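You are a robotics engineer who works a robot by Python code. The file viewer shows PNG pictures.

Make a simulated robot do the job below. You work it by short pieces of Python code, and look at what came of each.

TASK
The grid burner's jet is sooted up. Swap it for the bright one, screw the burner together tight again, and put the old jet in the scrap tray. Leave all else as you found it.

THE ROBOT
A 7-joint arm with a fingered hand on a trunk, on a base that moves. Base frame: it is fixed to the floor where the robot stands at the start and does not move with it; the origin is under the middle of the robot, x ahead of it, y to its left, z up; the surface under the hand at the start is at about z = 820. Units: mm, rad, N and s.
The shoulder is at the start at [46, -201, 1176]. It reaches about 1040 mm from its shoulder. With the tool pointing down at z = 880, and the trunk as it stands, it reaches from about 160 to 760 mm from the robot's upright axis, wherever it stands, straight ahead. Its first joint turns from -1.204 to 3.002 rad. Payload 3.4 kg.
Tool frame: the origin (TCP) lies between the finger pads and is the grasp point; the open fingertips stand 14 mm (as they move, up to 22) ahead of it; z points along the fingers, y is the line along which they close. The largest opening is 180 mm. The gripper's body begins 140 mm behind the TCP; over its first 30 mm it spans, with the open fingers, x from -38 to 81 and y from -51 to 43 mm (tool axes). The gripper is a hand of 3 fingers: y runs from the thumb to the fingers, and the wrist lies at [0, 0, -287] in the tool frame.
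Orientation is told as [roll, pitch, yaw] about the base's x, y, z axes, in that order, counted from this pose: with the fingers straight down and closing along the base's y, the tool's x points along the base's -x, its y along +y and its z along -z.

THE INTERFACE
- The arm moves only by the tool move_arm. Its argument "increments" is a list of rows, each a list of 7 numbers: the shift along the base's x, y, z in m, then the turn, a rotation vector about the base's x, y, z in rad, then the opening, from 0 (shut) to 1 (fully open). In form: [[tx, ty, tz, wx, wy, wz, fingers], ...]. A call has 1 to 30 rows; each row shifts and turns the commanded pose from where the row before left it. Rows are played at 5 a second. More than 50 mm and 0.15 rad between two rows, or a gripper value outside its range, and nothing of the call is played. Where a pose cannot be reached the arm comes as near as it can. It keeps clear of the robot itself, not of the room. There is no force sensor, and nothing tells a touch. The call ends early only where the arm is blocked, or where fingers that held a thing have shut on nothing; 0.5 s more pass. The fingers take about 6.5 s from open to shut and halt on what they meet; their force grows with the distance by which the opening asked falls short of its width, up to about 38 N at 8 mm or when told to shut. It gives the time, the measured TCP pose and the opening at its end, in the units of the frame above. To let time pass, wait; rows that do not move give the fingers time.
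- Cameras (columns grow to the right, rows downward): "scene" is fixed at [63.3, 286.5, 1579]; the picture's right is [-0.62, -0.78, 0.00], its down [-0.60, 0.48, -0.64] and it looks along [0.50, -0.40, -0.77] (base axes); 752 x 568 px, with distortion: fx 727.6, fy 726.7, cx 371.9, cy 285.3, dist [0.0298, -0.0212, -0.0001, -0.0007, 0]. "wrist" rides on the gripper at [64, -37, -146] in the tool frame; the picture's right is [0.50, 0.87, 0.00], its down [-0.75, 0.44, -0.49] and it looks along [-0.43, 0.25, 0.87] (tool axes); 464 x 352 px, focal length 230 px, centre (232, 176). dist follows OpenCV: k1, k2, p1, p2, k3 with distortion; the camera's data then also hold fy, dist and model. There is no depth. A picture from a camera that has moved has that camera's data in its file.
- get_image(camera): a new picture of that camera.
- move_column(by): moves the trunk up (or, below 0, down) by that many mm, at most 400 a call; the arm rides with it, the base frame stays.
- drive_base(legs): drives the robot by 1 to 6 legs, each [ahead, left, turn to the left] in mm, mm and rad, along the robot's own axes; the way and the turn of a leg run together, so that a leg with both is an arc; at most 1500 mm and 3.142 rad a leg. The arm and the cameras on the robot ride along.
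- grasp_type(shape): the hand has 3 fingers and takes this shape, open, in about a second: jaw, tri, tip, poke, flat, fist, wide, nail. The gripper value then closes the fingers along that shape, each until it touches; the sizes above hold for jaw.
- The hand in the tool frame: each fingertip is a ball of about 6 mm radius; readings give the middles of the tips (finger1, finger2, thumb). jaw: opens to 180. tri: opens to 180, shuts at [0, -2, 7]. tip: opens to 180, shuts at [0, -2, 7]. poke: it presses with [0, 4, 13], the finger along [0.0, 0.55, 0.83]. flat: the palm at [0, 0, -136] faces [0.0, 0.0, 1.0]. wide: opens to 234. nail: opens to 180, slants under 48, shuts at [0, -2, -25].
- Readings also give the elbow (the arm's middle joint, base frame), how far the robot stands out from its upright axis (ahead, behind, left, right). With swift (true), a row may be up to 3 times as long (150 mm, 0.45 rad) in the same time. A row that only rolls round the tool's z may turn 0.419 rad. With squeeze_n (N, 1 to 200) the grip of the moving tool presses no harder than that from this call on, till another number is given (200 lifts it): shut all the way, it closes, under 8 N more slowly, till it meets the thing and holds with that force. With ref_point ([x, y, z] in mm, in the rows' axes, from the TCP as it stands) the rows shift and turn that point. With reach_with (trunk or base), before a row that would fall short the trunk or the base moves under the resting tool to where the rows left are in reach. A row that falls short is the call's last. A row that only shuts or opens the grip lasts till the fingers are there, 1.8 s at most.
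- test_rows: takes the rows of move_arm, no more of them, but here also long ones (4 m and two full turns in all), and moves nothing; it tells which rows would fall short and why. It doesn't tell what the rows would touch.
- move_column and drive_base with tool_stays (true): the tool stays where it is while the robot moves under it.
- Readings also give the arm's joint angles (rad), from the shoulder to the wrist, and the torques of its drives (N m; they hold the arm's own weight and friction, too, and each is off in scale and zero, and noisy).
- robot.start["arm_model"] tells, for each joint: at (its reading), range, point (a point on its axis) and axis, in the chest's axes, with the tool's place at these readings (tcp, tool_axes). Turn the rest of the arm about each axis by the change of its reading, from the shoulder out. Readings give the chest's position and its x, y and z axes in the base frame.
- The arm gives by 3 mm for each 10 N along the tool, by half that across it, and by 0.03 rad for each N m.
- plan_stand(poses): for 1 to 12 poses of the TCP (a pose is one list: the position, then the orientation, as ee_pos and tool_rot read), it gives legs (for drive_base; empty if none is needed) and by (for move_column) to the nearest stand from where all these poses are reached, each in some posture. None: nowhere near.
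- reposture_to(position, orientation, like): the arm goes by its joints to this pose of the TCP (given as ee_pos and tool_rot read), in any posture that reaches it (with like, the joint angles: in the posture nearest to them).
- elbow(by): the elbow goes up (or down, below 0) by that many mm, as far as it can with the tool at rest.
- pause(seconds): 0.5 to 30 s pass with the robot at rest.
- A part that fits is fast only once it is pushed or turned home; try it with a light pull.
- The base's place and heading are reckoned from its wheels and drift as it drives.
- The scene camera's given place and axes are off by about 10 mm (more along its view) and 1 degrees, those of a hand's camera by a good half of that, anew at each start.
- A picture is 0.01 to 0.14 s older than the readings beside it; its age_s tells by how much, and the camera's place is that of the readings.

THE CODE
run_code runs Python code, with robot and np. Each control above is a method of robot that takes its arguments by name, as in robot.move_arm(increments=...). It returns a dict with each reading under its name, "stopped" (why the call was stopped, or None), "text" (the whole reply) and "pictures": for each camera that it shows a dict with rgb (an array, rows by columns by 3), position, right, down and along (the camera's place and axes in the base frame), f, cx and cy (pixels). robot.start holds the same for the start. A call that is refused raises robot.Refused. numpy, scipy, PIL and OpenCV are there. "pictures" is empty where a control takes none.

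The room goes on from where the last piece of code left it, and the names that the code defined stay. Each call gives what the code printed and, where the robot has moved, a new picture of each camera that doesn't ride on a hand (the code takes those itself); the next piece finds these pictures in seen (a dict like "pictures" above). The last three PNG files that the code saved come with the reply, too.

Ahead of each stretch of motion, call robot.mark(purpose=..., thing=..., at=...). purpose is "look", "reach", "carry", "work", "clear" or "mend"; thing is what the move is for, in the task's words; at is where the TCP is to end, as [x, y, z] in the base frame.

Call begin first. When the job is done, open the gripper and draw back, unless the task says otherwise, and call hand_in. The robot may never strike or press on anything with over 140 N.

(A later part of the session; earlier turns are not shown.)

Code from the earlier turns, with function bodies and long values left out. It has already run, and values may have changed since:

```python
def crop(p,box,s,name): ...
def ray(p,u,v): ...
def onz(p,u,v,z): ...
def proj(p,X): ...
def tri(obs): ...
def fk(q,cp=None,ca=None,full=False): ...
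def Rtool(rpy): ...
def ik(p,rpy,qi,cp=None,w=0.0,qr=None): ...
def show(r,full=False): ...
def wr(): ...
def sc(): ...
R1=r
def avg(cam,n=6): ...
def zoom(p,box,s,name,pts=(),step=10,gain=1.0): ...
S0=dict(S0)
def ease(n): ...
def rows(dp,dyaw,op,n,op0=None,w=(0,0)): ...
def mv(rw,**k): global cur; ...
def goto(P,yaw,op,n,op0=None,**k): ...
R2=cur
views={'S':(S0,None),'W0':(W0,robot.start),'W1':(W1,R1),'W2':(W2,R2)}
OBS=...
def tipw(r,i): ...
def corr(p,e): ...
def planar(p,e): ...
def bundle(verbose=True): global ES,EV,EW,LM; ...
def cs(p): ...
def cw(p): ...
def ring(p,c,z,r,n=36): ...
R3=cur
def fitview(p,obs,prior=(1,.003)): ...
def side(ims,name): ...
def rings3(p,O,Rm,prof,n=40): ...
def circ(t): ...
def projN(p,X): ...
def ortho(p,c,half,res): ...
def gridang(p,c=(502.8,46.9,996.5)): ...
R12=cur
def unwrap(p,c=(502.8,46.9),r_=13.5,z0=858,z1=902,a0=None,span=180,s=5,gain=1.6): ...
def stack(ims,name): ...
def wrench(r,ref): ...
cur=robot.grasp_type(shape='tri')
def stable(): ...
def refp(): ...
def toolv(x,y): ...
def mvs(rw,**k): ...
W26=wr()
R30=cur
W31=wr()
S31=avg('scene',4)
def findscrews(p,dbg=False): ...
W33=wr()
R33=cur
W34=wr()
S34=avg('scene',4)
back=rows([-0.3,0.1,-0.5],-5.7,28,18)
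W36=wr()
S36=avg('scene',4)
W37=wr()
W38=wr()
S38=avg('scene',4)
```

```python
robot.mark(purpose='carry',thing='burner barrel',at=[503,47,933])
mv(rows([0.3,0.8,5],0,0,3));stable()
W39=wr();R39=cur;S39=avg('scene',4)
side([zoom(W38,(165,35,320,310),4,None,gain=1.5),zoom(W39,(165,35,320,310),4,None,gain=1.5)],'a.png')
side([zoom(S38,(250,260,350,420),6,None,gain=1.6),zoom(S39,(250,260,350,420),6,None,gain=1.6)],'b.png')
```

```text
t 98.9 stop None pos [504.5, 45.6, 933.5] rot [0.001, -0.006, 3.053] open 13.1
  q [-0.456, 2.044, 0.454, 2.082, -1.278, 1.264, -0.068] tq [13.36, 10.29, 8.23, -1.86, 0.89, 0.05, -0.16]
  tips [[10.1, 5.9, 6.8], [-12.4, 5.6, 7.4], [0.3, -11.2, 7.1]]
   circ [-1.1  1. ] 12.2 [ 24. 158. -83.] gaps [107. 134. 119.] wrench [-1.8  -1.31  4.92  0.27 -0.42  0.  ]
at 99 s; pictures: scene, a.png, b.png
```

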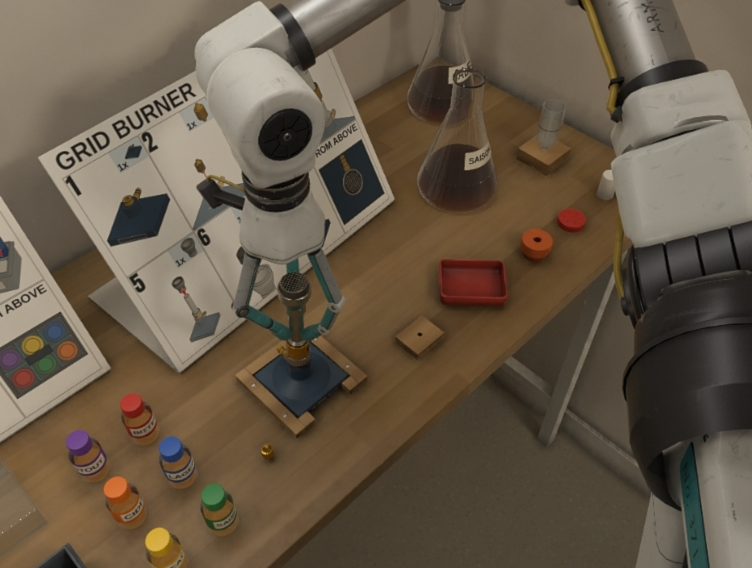

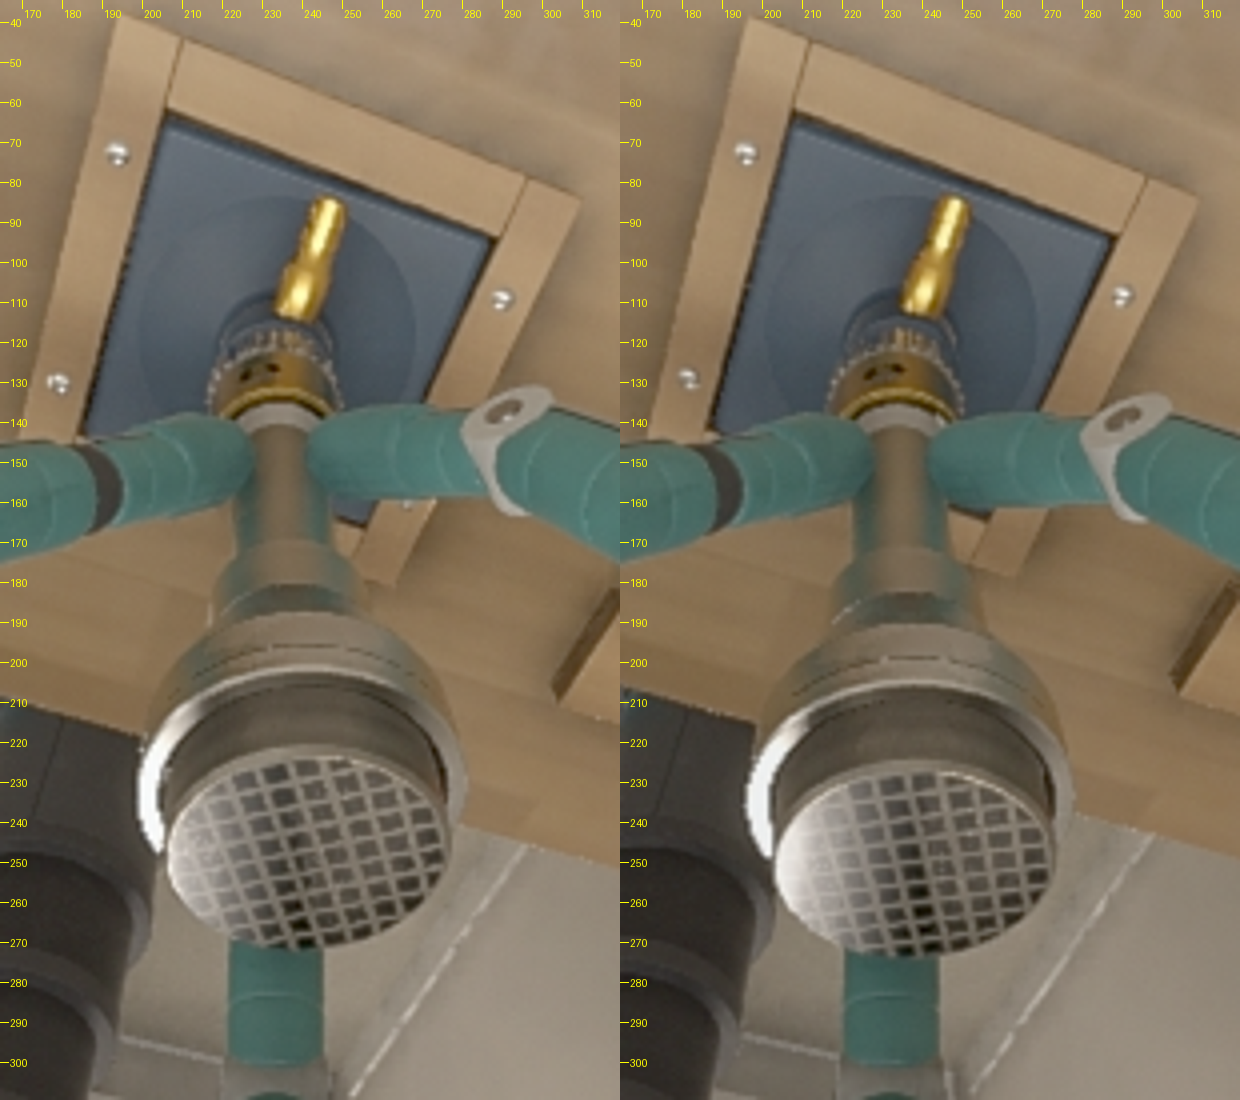

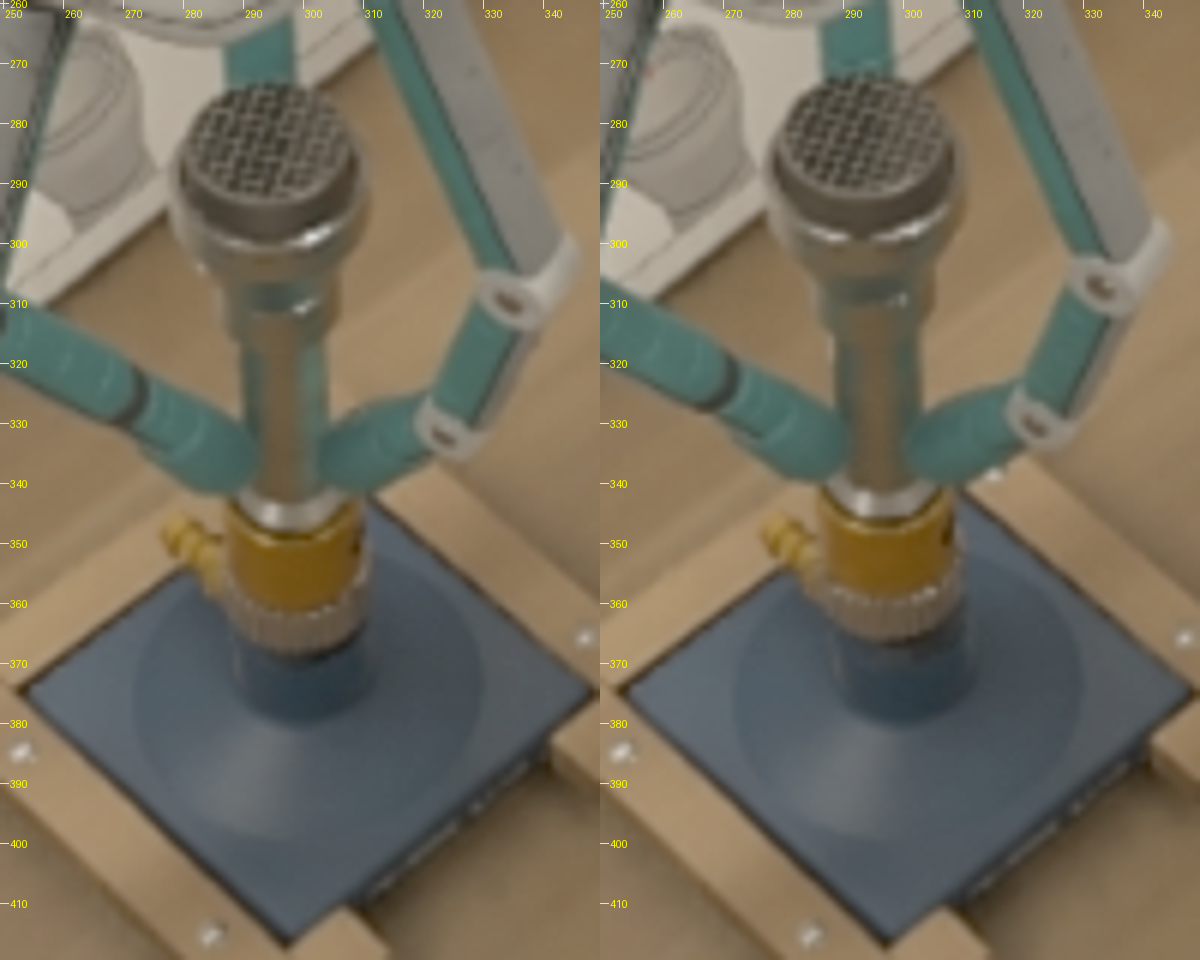

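```python
PK=np.array([560,-95.])
robot.mark(purpose='carry',thing='burner barrel',at=[560,-95,895])
def path(P,n,ops=0,dyaw=0,yaw_from=0.0):
    # smooth way through the relative waypoints P (mm)
    P=np.vstack([[0,0,0],P]).astype(float)
    for k in range(3):
        Q=[P[0]]
        for a,b in zip(P[:-1],P[1:]):
            L=np.linalg.norm(b-a);f=min(0.25,(12/2**k)/max(L,1e-6));Q+=[a+(b-a)*f,b-(b-a)*f]
        P=np.array(Q+[P[-1]])
    s=np.r_[0,np.cumsum(np.linalg.norm(np.diff(P,axis=0),axis=1))];t=np.linspace(0,1,n+1);t=0.25*t+0.75*(3*t*t-2*t**3)
    X=np.stack([np.interp(t*s[-1],s,P[:,i]) for i in range(3)],1);D=np.diff(X,axis=0)
    ty=np.clip((np.linspace(0,1,n+1)-yaw_from)/(1-yaw_from),0,1);dy=np.diff(ty)*dyaw
    o=np.interp(np.linspace(0,1,n),np.linspace(0,1,len(ops)),ops) if np.ndim(ops) else [ops]*n
    return [[*map(float,d/1000),0.,0.,float(y),float(k/180)] for d,y,k in zip(D,dy,o)]
d=PK-np.array(cur['ee_pos'][:2])
mv(path([[0,0,40],[d[0]*.6,d[1]*.6,30],[d[0],d[1],-15],[d[0],d[1],-38]],20));stable()
W40=wr();R40=cur;S40=sc()
side([zoom(W39,(165,35,320,310),4,None,gain=1.5),zoom(W40,(165,35,320,310),4,None,gain=1.5)],'a.png')
zoom(S40,(250,170,430,420),4,'b.png',gain=1.4)
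```

```text
t 103.5 stop None pos [558.0, -94.0, 894.6] rot [0.002, 0.0, 3.064] open 12.7
  q [-0.293, 1.326, 0.576, 2.037, -1.702, 1.836, -0.436] tq [7.19, 15.81, 9.18, 2.13, 0.82, -0.08, -0.14]
  tips [[10.1, 5.9, 6.8], [-11.5, 6.1, 7.1], [0.3, -11.2, 7.1]]
   circ [-0.7  0.8] 12.0 [ 25. 154. -85.] gaps [110. 129. 121.] wrench [-6.29  5.11  7.3  -1.7  -1.9  -0.02]
at 103 s; pictures: scene, a.png, b.png
```

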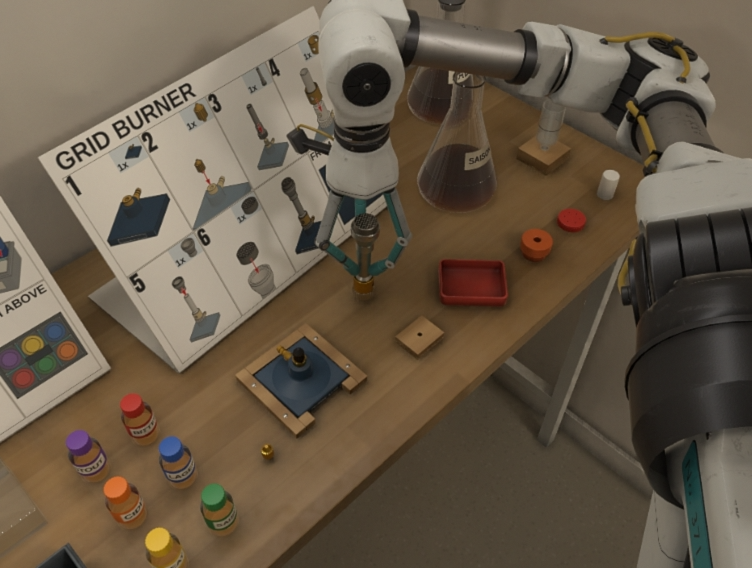

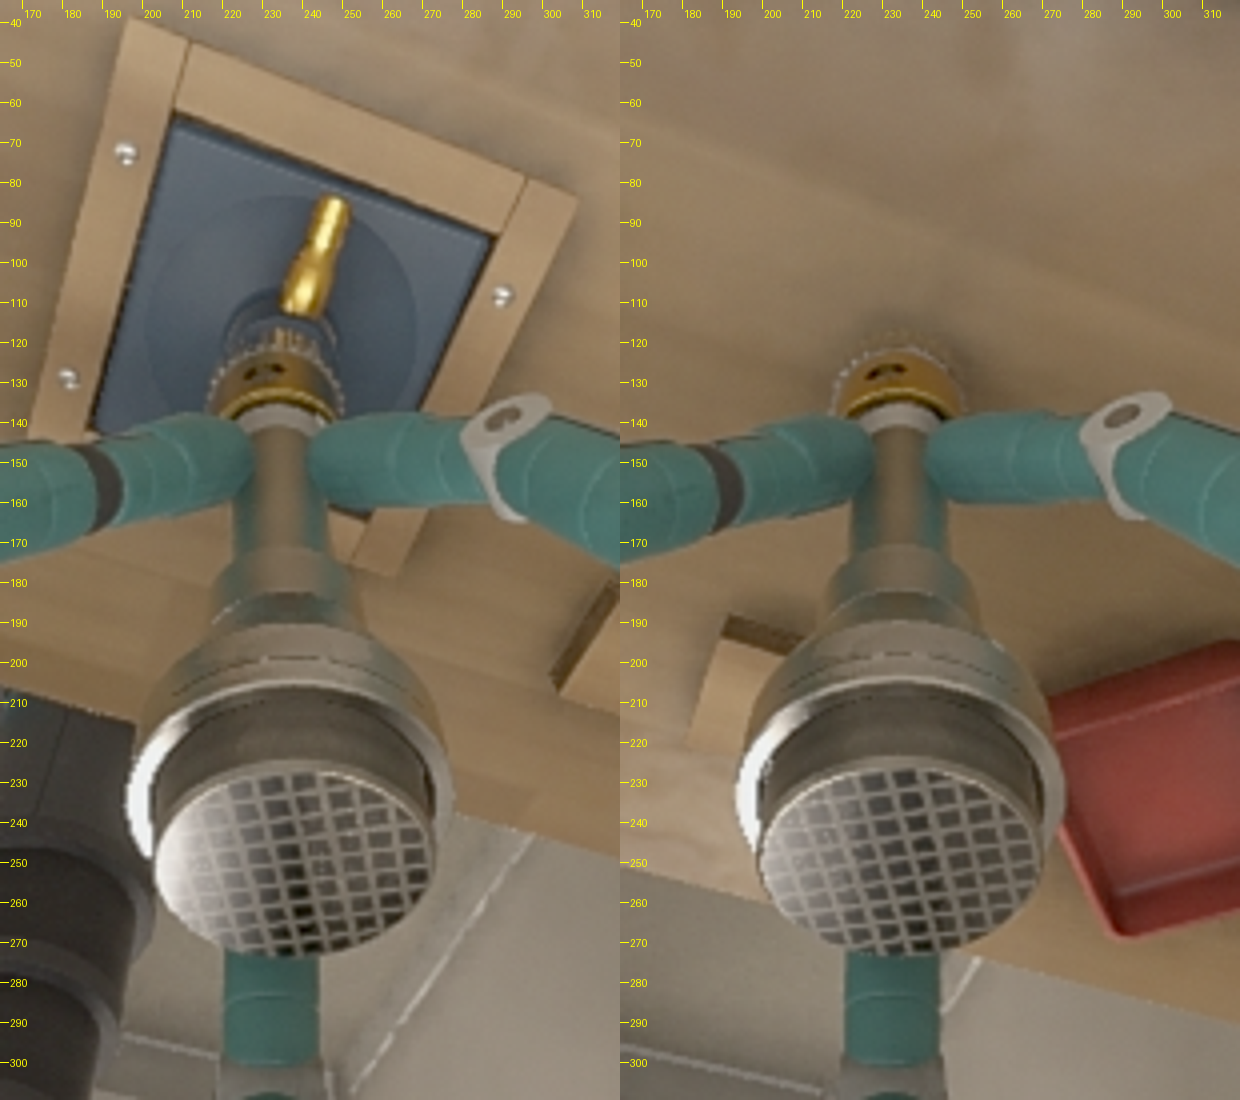

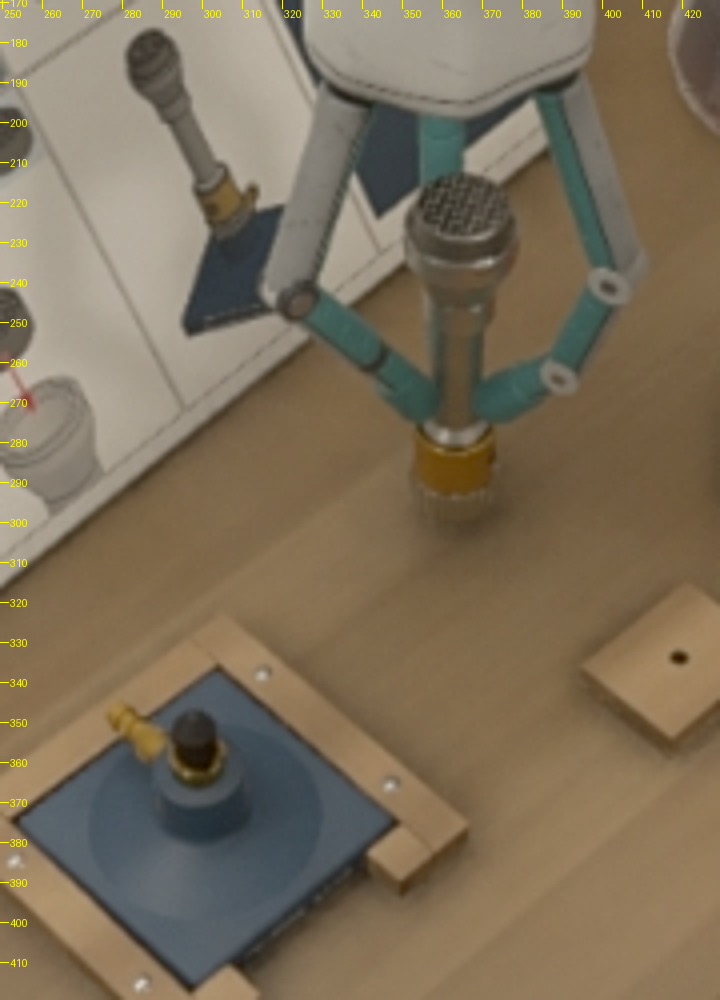

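```python
print(cur['elbow'],cur['chest position'],cur['stands out'])
p,R,pts,axs=fk(np.array(cur['joint angles']),np.array(cur['chest position']),np.array(cur['chest axes']).T,True);print(pts.round())
for n in (33,34,36,38,39):
    p=globals()['W%d'%n];o=findscrews(p);print(n,{k:(np.array(v)-proj(cw(p),LM[k])).round(1).tolist() for k,v in o.items()})
    if len(o)>=2: views['W%d'%n]=(p,None);OBS['W%d'%n]=o
views['W26']=(W26,None);OBS['W26']=dict(s4=(184.4,86),s1=(289.3,97.7))
views['W33']=(W33,None);OBS['W33']=dict(s4=(178.3,99.2),s1=(281.4,83))
views['W38']=(W38,None);OBS['W38']=dict(s4=(193.8,72.7),s1=(290,109.3),s3=(179,130.2))
views['W39']=(W39,None);OBS['W39']=dict(s4=(195.9,72.6),s1=(290.2,108.4),s3=(181.7,129))
# tips: the visible ball lies some 3 mm back along the finger from the reading
def vis(r,i):
    t=np.array(r['fingertips'][i]);u=t[:2]/np.linalg.norm(t[:2]);t=t+np.r_[2.0*u,-2.2];return np.array(r['ee_pos'])+Rtool(r['tool_rot'])@t
KN=[('W2',vis(R2,0),(287.5,130),2.5),('W2',vis(R2,1),(234,205.5),2.5),('W2',vis(R2,2),(181,128.5),2.5),
    ('S',vis(R2,1),(250.5,266),2),('S',vis(R2,2),(321,258),2),('S',tipw(R1,1),(123.5,270),3),('S',tipw(R1,0),(346,299),3),
    ('S',vis(R3,1),(279,325),1.5),('S',vis(R3,2),(312.5,320.5),1.5),('S',vis(R12,1),(279.3,351.5),1.5),('S',vis(R12,2),(316.5,346),1.5)]
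import time;t0=time.time();bundle();print(time.time()-t0)
Sc=cs(S0);print('jig centre',np.mean([LM[k] for k in('s1','s2','s3','s4')],0))
print('flask top',tri([(Sc,468,78),(EV['W0'],77,191)]))
```

```text
[414.3, -407.4, 1095.7] [25.8, 12.9, 1178.2] [455.0, 286.0, 261.0, 659.0]
[[ 119.  -67. 1177.]
 [ 168. -123. 1177.]
 [ 235. -214. 1150.]
 [ 415. -409. 1095.]
 [ 497. -328. 1121.]
 [ 554.  -92. 1184.]
 [ 554.  -92. 1129.]]
33 {}
34 {'s2': [0.2, 0.3], 's3': [-0.0, -0.3]}
36 {'s1': [-0.3, 1.2], 's2': [-0.6, 1.8], 's3': [-0.8, 0.8], 's4': [-0.6, 0.6]}
38 {'s1': [-1.9, -2.6]}
39 {'s1': [-0.8, -2.5], 's3': [-1.3, -1.9], 's4': [-1.6, -2.6]}
S cg [-0.9 -0.3]
W0 cBR [ 0.3 -2.2]
kn W2 [ 1.3 -1.9]
kn W2 [-2.5  1.9]
kn W2 [-5.2 -1.4]
kn S [-1.  -2.2]
kn S [ 1.4 -1.7]
kn S [4.9 2.1]
kn S [-1.2  0.5]
kn S [-0.7  0.4]
kn S [-0.3  0.9]
kn S [-1.7  0.3]
kn S [-0.3  0.3]
cost 46.37577954077119 EW [-0.1249  2.984   3.1143 -0.0032 -0.0077 -0.0151] ES [-3.12070e+00  7.48900e-01 -1.25748e+01  1.73000e-02  5.50000e-03
  3.50000e-03] drift [ 0.5478  0.0512 -0.0006]
A [439.8  99.5 834.1] [0.5 0.6 1.6]
B [452.1 -14.8 833.9] [0.6 0.6 1.9]
C [553.3 111.6 836.3] [1.3 0.7 2.6]
cBL [603.6 161.8 830. ] [1.9 1.2 3. ]
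cBR [ 679.1 -250.1  827. ] [4.1 3.1 5.8]
cb [479.1 225.5 896. ] [1.3 1.  1.7]
cg [403.8 218.1 896. ] [1.3 1.2 1.7]
co [471.6 290.4 896.1] [1.7 1.3 1.7]
cp [546.5 298.2 896.1] [1.8 1.3 1.7]
cr [553.1 233.4 896. ] [1.6 1.2 1.7]
cy [396.8 283.  895.9] [1.7 1.4 1.8]
grid [503.4  48.  996.2] [0.7 0.4 1.5]
hole [ 459.5 -107.3  835.1] [1.1 0.8 1.9]
jet [441.6 137.7 848. ] [0.7 0.6 1.6]
s1 [538.1   1.2 834.3] [0.4 0.4 1.4]
s2 [478.4  -5.2 834.3] [0.4 0.4 1.4]
s3 [467.8  95.4 834.3] [0.4 0.4 1.4]
s4 [527.6 101.7 834.3] [0.4 0.4 1.4]
7.556298732757568
jig centre [502.97596084  48.27809429 834.28991968]
flask top (array([ 644.4, -344.1, 1021.9]), [0.1, 0.1])
at 103 s; pictures: none, as the robot has not moved
```

```python
A=LM['A'];B=LM['B']
a=zoom(S0,(280,415,320,445),20,None,gain=1.5,pts=[proj(Sc,[A[0],A[1],z]) for z in (834.2,830,826,824,822,820)],step=5)
stub=onz(Sc,349.5,389,834.2)
b=zoom(S0,(335,368,375,398),20,None,gain=1.5,pts=[proj(Sc,[P[0],P[1],z]) for P in (B,stub) for z in (834.2,830,826,824,822,820)],step=5)
side([a,b],'a.png')
S40=avg('scene')
zoom(S40,(335,205,390,310),10,'b.png',gain=1.5,pts=rings3(Sc,np.array([558.5,-94,838.5]),np.eye(3),[(0,14.5),(11,14.5),(33,13.5),(132.5,14.3)]))
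O_=np.array([503,48.2,824])
zoom(S40,(280,338,316,384),22,'c.png',gain=1.8,pts=rings3(Sc,O_,np.eye(3),[(40,13.5),(48,8.5),(61,7),(67,2)]),step=5)
```

```text
at 103 s; pictures: a.png, b.png, c.png
```

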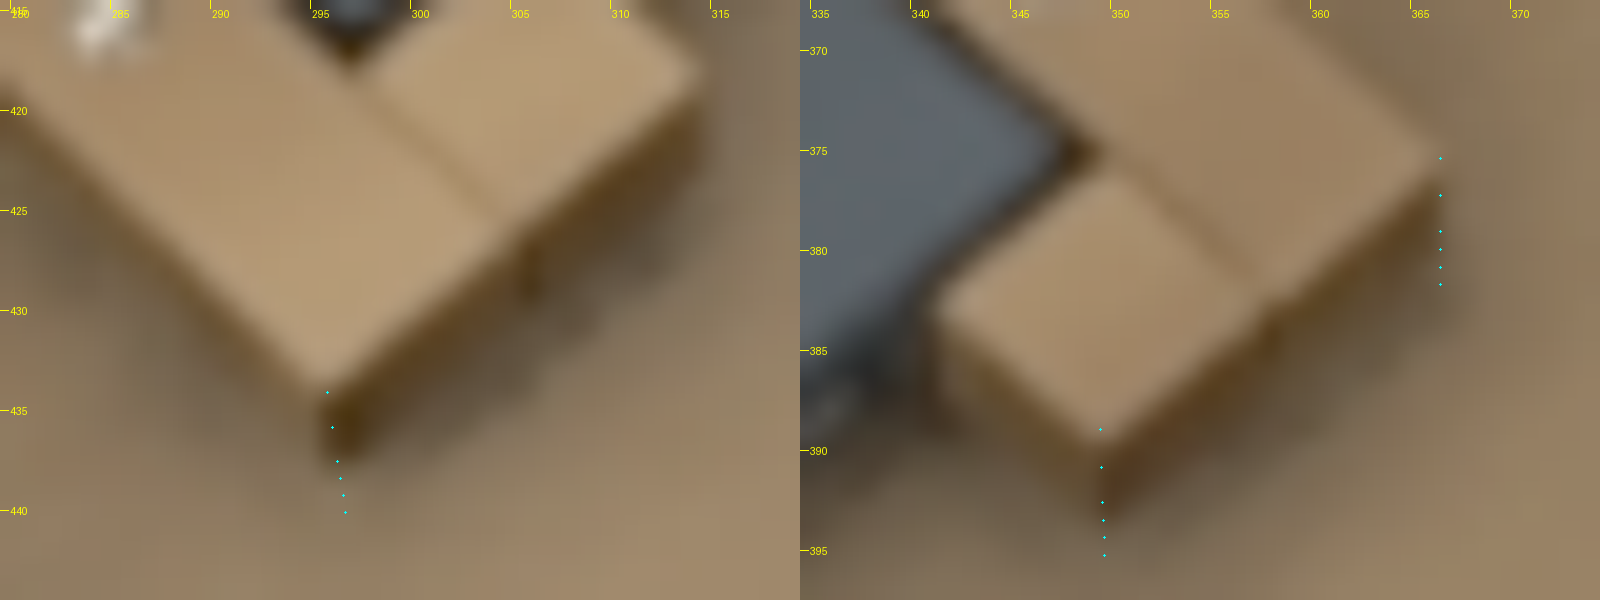

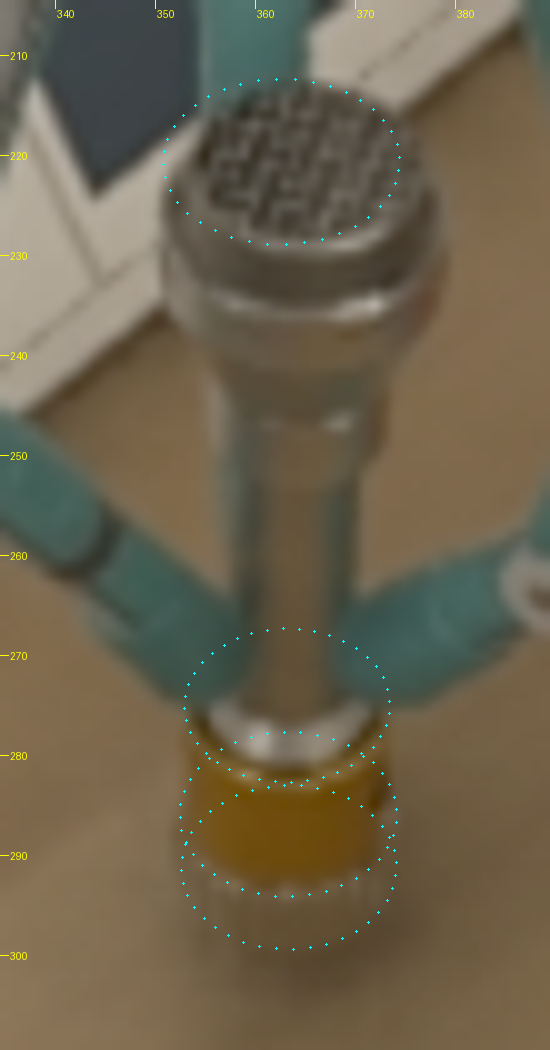

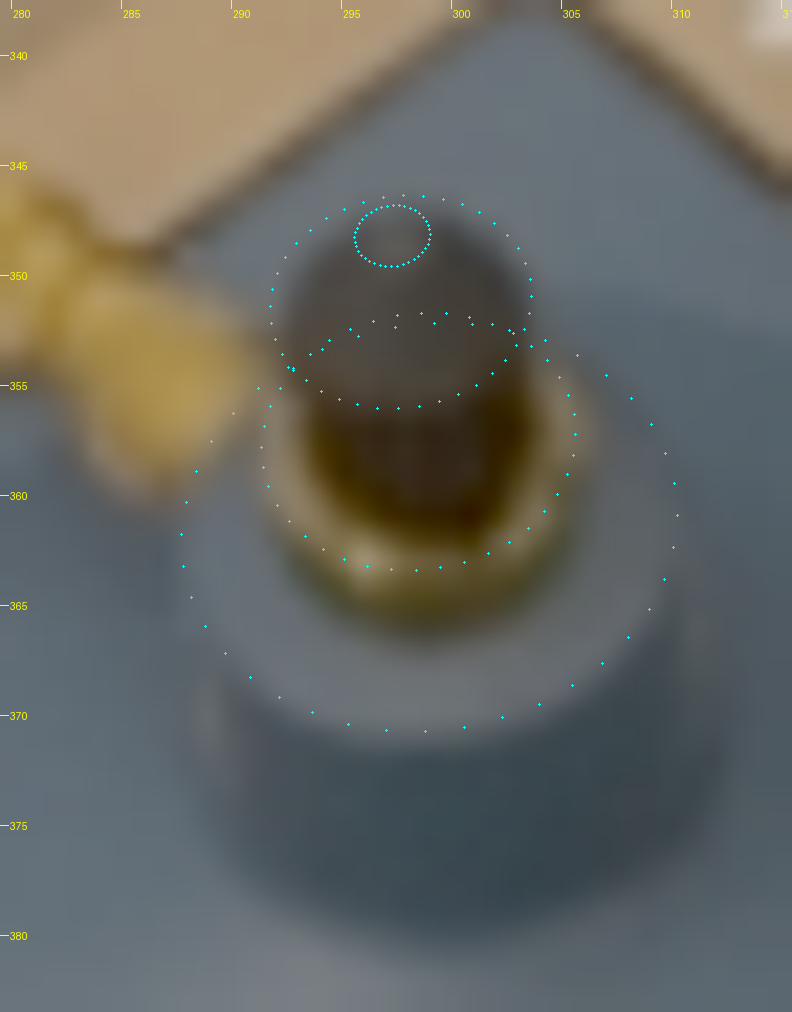

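```python
robot.mark(purpose='carry',thing='burner barrel',at=[559,-94,880])
REF=cur
mv([[0,0,-z/1000,0,0,0,0] for z in (4,4,3,2,1.5)]);stable();print(cur['elbow'])
W41=wr();R41=cur;S41=avg('scene',4)
side([zoom(W40,(165,75,320,310),4,None,gain=1.5),zoom(W41,(165,75,320,310),4,None,gain=1.5)],'a.png')
side([zoom(S40,(335,205,390,320),8,None,gain=1.5),zoom(S41,(335,205,390,320),8,None,gain=1.5)],'b.png')
```

```text
t 104.7 stop None pos [559.1, -94.1, 879.9] rot [0.0, 0.0, 3.064] open 12.5
  q [-0.304, 1.311, 0.557, 2.037, -1.726, 1.812, -0.443] tq [6.85, 15.63, 8.89, 2.25, 0.74, -0.01, -0.25]
  tips [[11.4, 6.0, 7.7], [-11.3, 7.1, 7.1], [0.3, -11.2, 7.1]]
   circ [-0.2  1.3] 12.5 [ 22. 152. -88.] gaps [110. 130. 120.] wrench [-0.14 -0.33 -0.9   0.01 -0.05  0.11]
[411.6, -405.9, 1090.6]
at 105 s; pictures: scene, a.png, b.png
```

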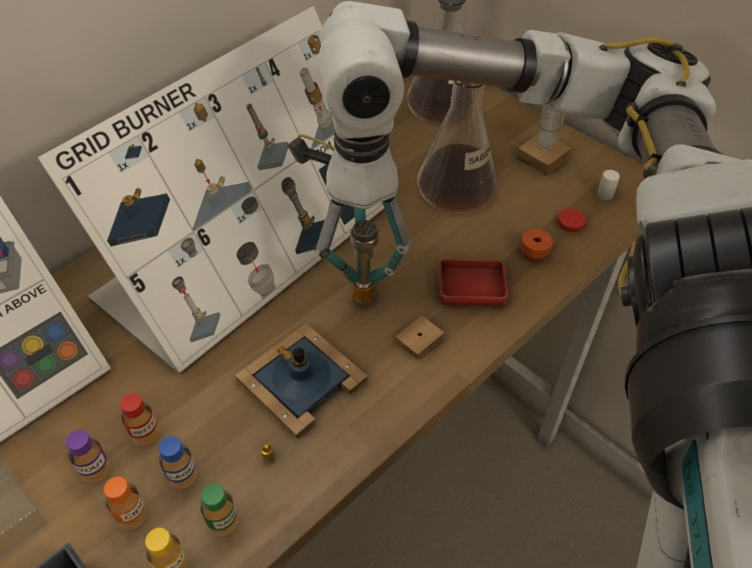

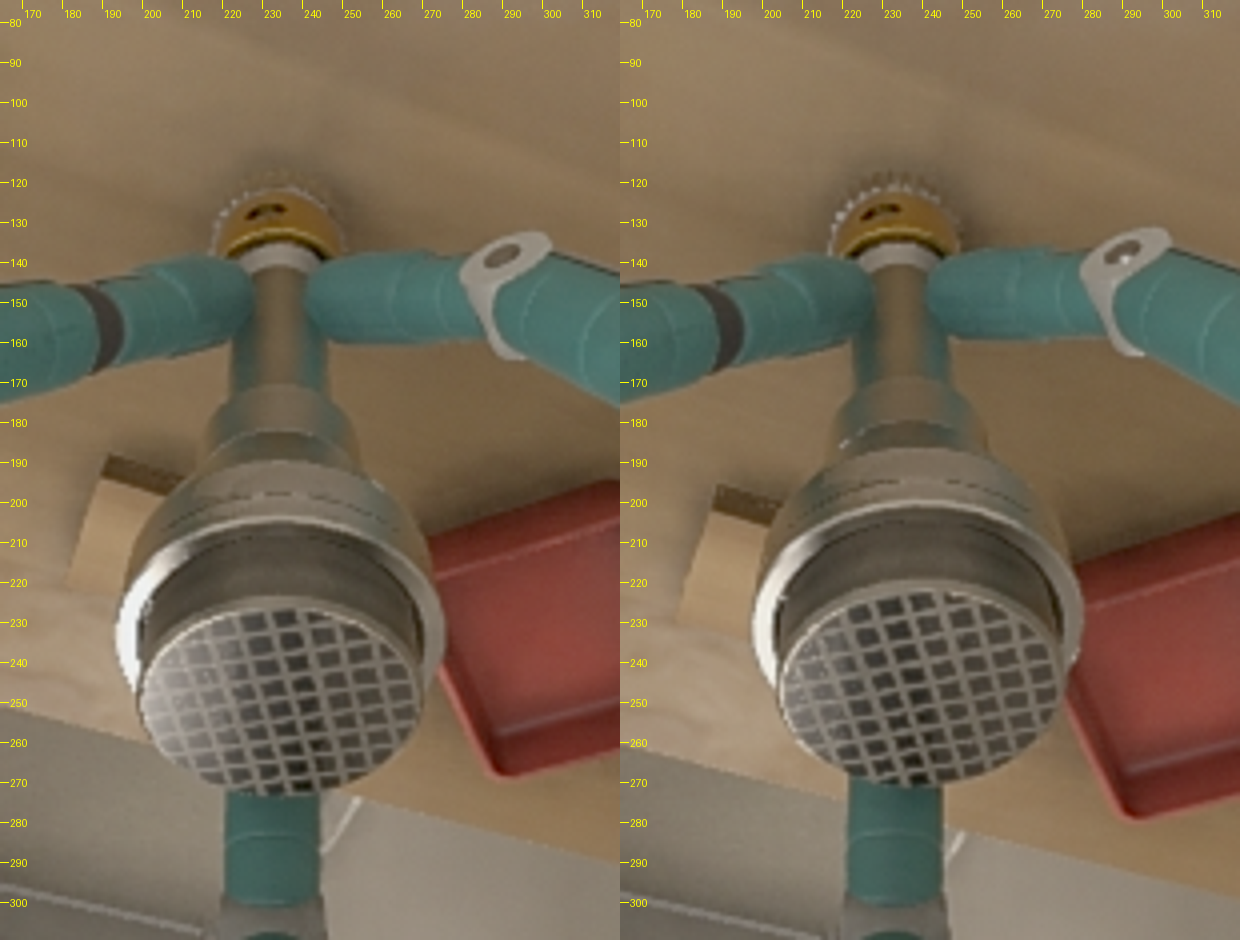

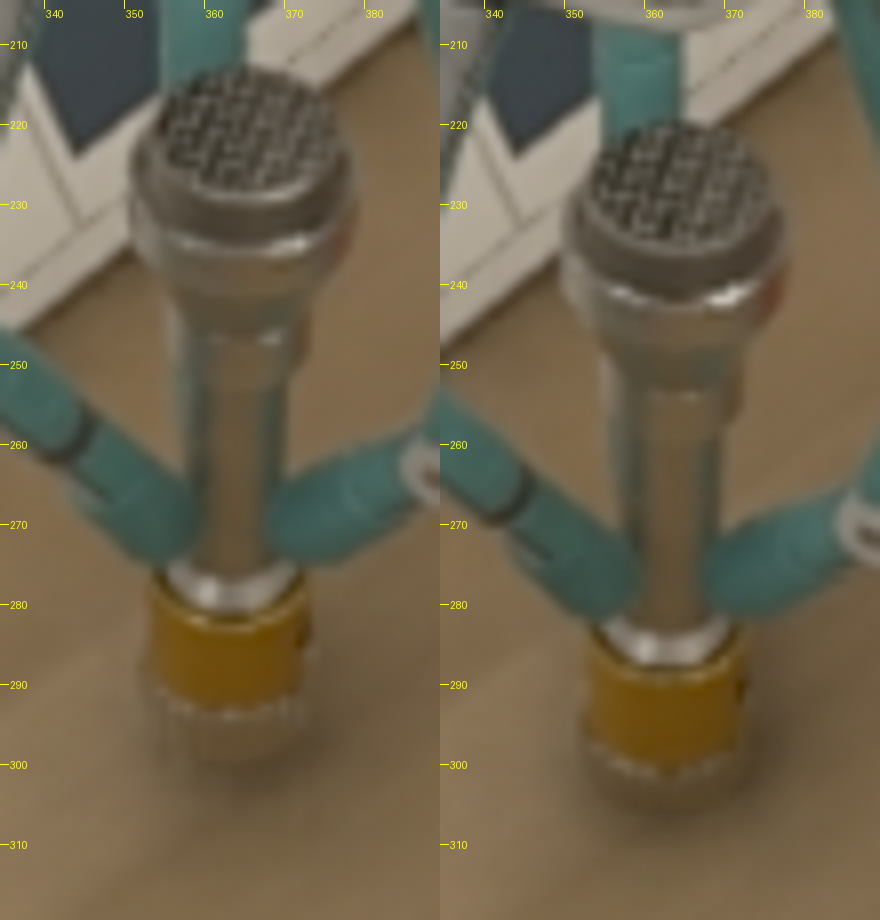

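```python
mv([[0,0,-0.001,0,0,0,0]]*2);stable()
W42=wr();R42=cur;S42=avg('scene',4)
side([zoom(W41,(165,75,320,310),4,None,gain=1.5),zoom(W42,(165,75,320,310),4,None,gain=1.5)],'a.png')
side([zoom(S41,(335,205,390,320),8,None,gain=1.5),zoom(S42,(335,205,390,320),8,None,gain=1.5)],'b.png')
```

```text
t 105.2 stop None pos [560.0, -92.8, 879.8] rot [0.0, 0.0, 3.064] open 13.1
  q [-0.304, 1.314, 0.552, 2.035, -1.726, 1.808, -0.443] tq [6.06, 14.98, 7.38, 1.63, 0.6, 0.07, -0.18]
  tips [[9.5, 6.7, 7.0], [-11.0, 6.0, 7.3], [0.3, -11.2, 7.1]]
   circ [-0.6  0.6] 11.8 [ 31. 152. -86.] gaps [117. 121. 122.] wrench [ 0.3  -0.23 -4.37 -0.04  0.19  0.04]
at 105 s; pictures: scene, a.png, b.png
```

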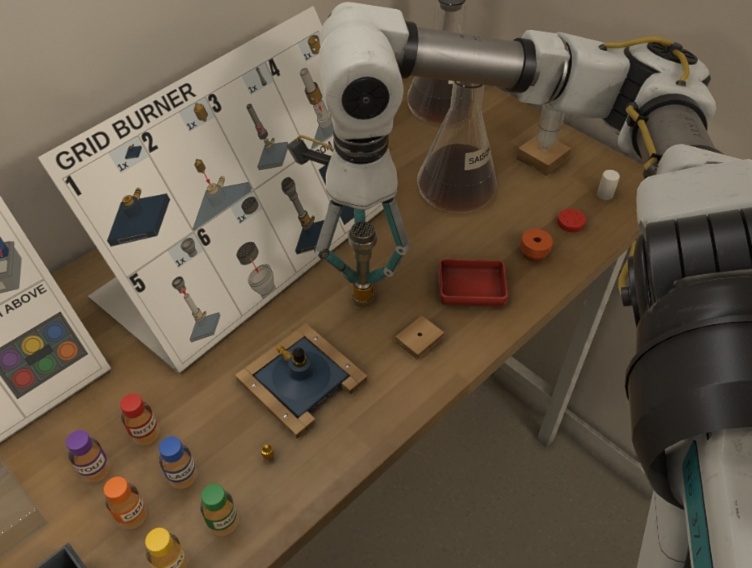

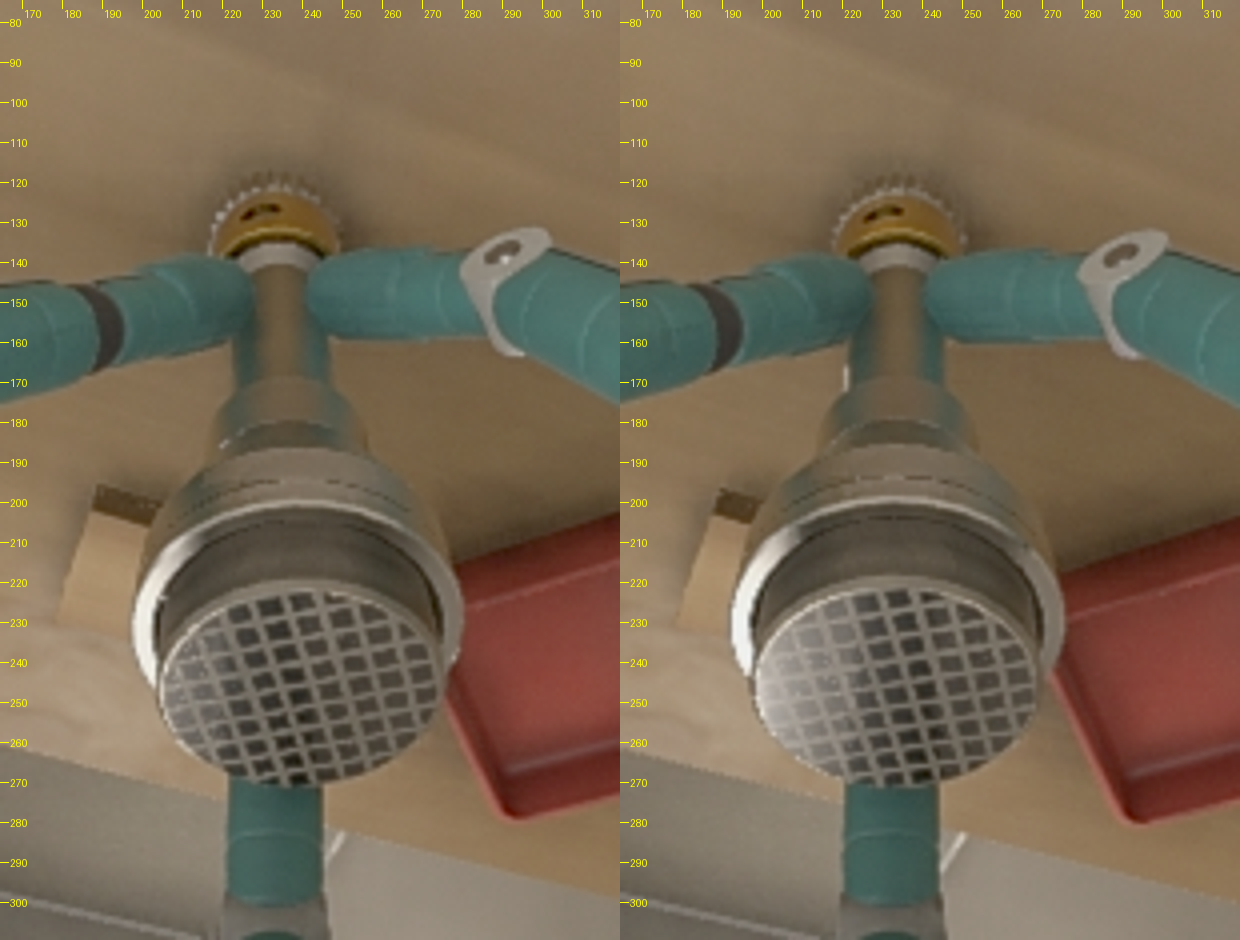

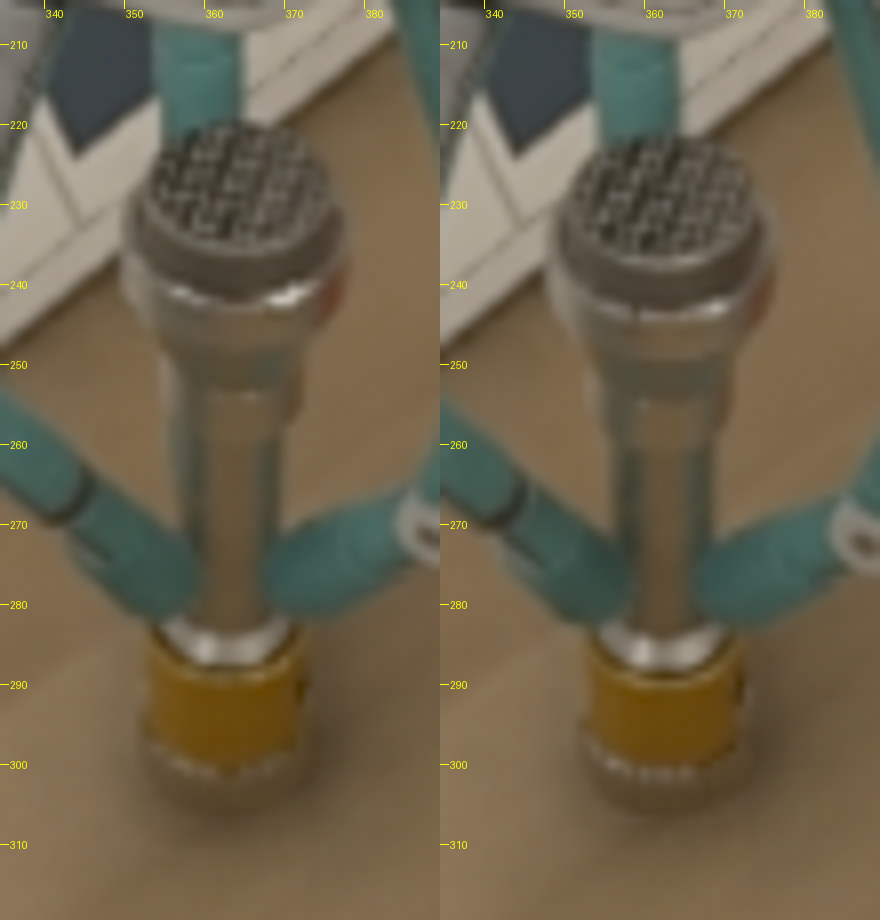

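```python
robot.mark(purpose='clear',thing='burner barrel',at=[559,-94,990])
mv([[0,0,0,0,0,0,21/180],[0,0,0.002,0,0,0,30/180],[0,0,0.004,0,0,0,40/180],[0,0,0.006,0,0,0,50/180],[0,0,0.006,0,0,0,58/180],[0,0,0.004,0,0,0,58/180]])
W43=wr();R43=cur;S43=avg('scene',4)
side([zoom(W42,(165,75,320,310),4,None,gain=1.5),zoom(W43,(165,75,320,310),4,None,gain=1.5)],'a.png')
```

```text
t 107.5 stop None pos [560.2, -94.1, 900.2] rot [0.0, 0.0, 3.064] open 57.4
  q [-0.283, 1.335, 0.576, 2.033, -1.691, 1.841, -0.435] tq [7.55, 16.5, 8.44, 1.22, 0.84, -0.02, -0.17]
  tips [[29.9, 17.7, 7.4], [-30.0, 16.9, 7.5], [-0.2, -35.4, 7.1]]
at 108 s; pictures: scene, a.png
```

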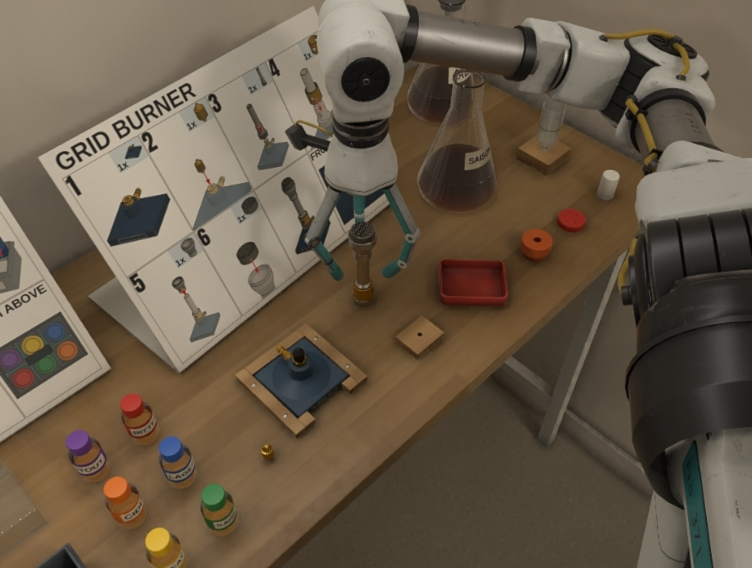

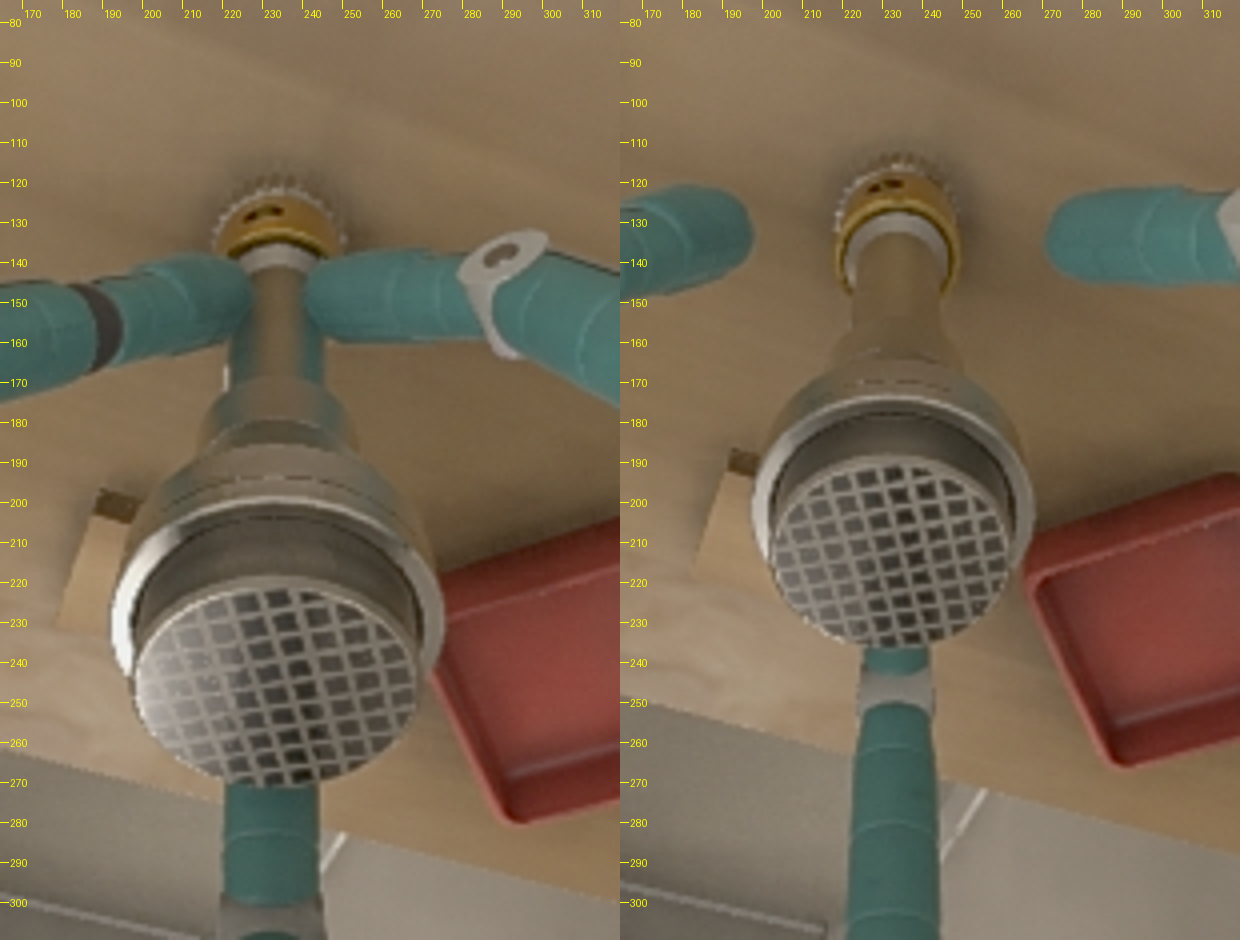

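```python
robot.mark(purpose='reach',thing='old jet',at=[503,47.6,903])
P0=np.array(cur['ee_pos']);T=np.array([503.1,47.6,903])
wp=np.array([[P0[0],P0[1],992],[525,-8,985],[T[0],T[1],935],T])-P0
rw=path(wp,22,ops=[58,58,58,58,50,36,24,24],dyaw=-2.95)
print(robot.test_rows(increments=rw)['text'])
mv(rw);print(cur['elbow'])
W44=avg('wrist');R44=cur;S44=avg('scene',4)
o=findscrews(W44);print(o);W44c=fitview(W44,o)
O_=np.array([503,48.2,824])
zoom(W44,(200,105,270,175),14,'a.png',gain=1.7,pts=rings3(W44c,O_,np.eye(3),[(40,13.5),(48,8.7),(60,6.8),(66,2)])+[proj(cw(W44),np.array(cur['ee_pos'])+Rtool(cur['tool_rot'])@[0,0,13])])
```

```text
every row is in reach
fingertips at the last pose, as now bent (base frame): [[470.0, 63.0, 895.0], [530.0, 70.0, 895.0], [506.0, 14.0, 896.0]]
t 112.4 stop None pos [502.0, 46.9, 903.0] rot [-0.005, 0.003, 0.11] open 23.9
  q [-0.56, 2.035, 0.492, 2.086, -1.344, 1.227, 2.913] tq [12.45, 9.78, 7.41, -1.52, 0.82, -0.06, -0.17]
  tips [[16.5, 9.7, 7.0], [-14.8, 8.9, 6.0], [0.5, -18.9, 6.6]]
[489.7, -283.5, 1307.6]
{'s1': (np.float64(172.58510616255728), np.float64(129.98037817001173)), 's2': (np.float64(201.02720523689925), np.float64(71.1961176080789)), 's4': (np.float64(259.80122134781794), np.float64(177.50051821188026))}
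viewfit [ 3.933e-01 -2.847e-01  5.401e-01  5.000e-04  1.000e-03  1.000e-04] [ 0.5 -0.3 -0.2  0.3 -0.1 -0.2]
at 112 s; pictures: scene, a.png
```

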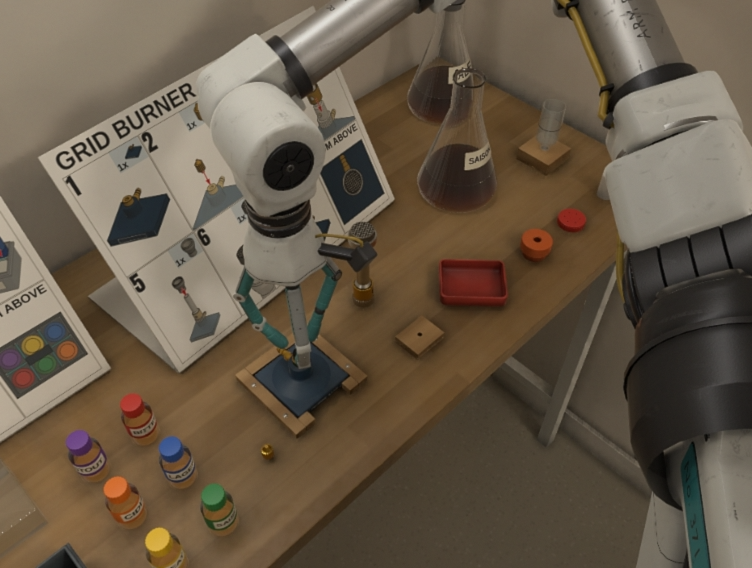

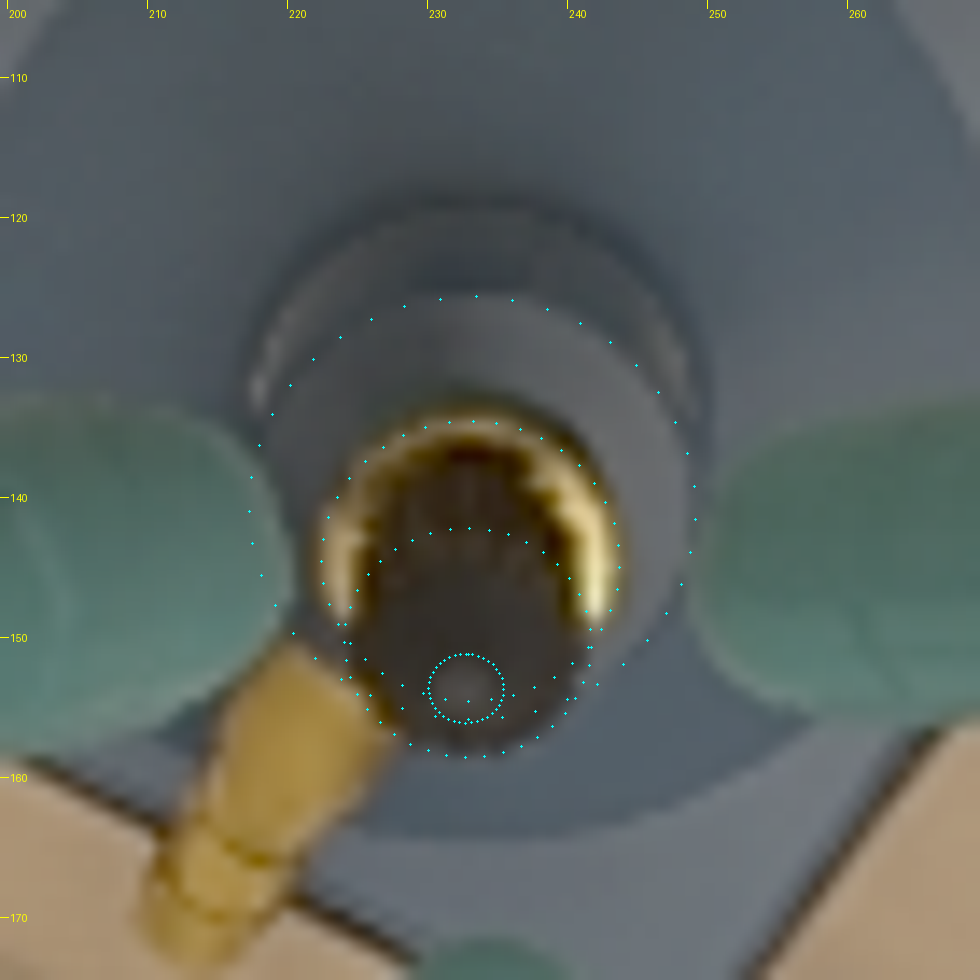

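```python
def intool(p,r,uv,z):
    P=onz(cw(p),*uv,z);return Rtool(r['tool_rot']).T@(P-r['ee_pos']),P
t_,P=intool(W44,cur,(232.7,153.5),890);print(t_,P)
# the tool is straightened as it goes down
tgt=P-Rtool([0,0,cur['tool_rot'][2]])@np.array([0.3,0.4,0]);tgt[2]=886
d=tgt-cur['ee_pos'];print(d)
robot.mark(purpose='reach',thing='old jet',at=[float(x) for x in tgt.round(1)])
mv(rows(d,0,21,4,op0=24,w=(0.002,-0.001)))
W45=avg('wrist');R45=cur;S45=avg('scene',4);REF=cur
zoom(W45,(200,115,270,185),12,'a.png',gain=1.7,pts=[proj(cw(W45),np.array(cur['ee_pos'])+Rtool(cur['tool_rot'])@[0,0,-4])]+[proj(cw(W45),tipw(cur,i)) for i in range(3)])
zoom(S45,(265,325,335,390),12,'b.png',gain=1.7,pts=[proj(Sc,tipw(cur,i)) for i in range(3)])
```

```text
[-1.66332205  0.79923684 12.99123474] [503.53390511  47.8081492  890.        ]
[  1.87600326   0.54350025 -17.        ]
t 113.7 stop None pos [504.5, 49.4, 886.2] rot [0.001, 0.0, 0.11] open 21.6
  q [-0.595, 2.042, 0.482, 2.082, -1.368, 1.183, 2.918] tq [12.67, 10.2, 7.16, -1.25, 0.67, -0.09, -0.18]
  tips [[15.4, 8.5, 7.5], [-15.2, 8.2, 7.8], [0.2, -16.6, 7.2]]
at 114 s; pictures: scene, a.png, b.png
```

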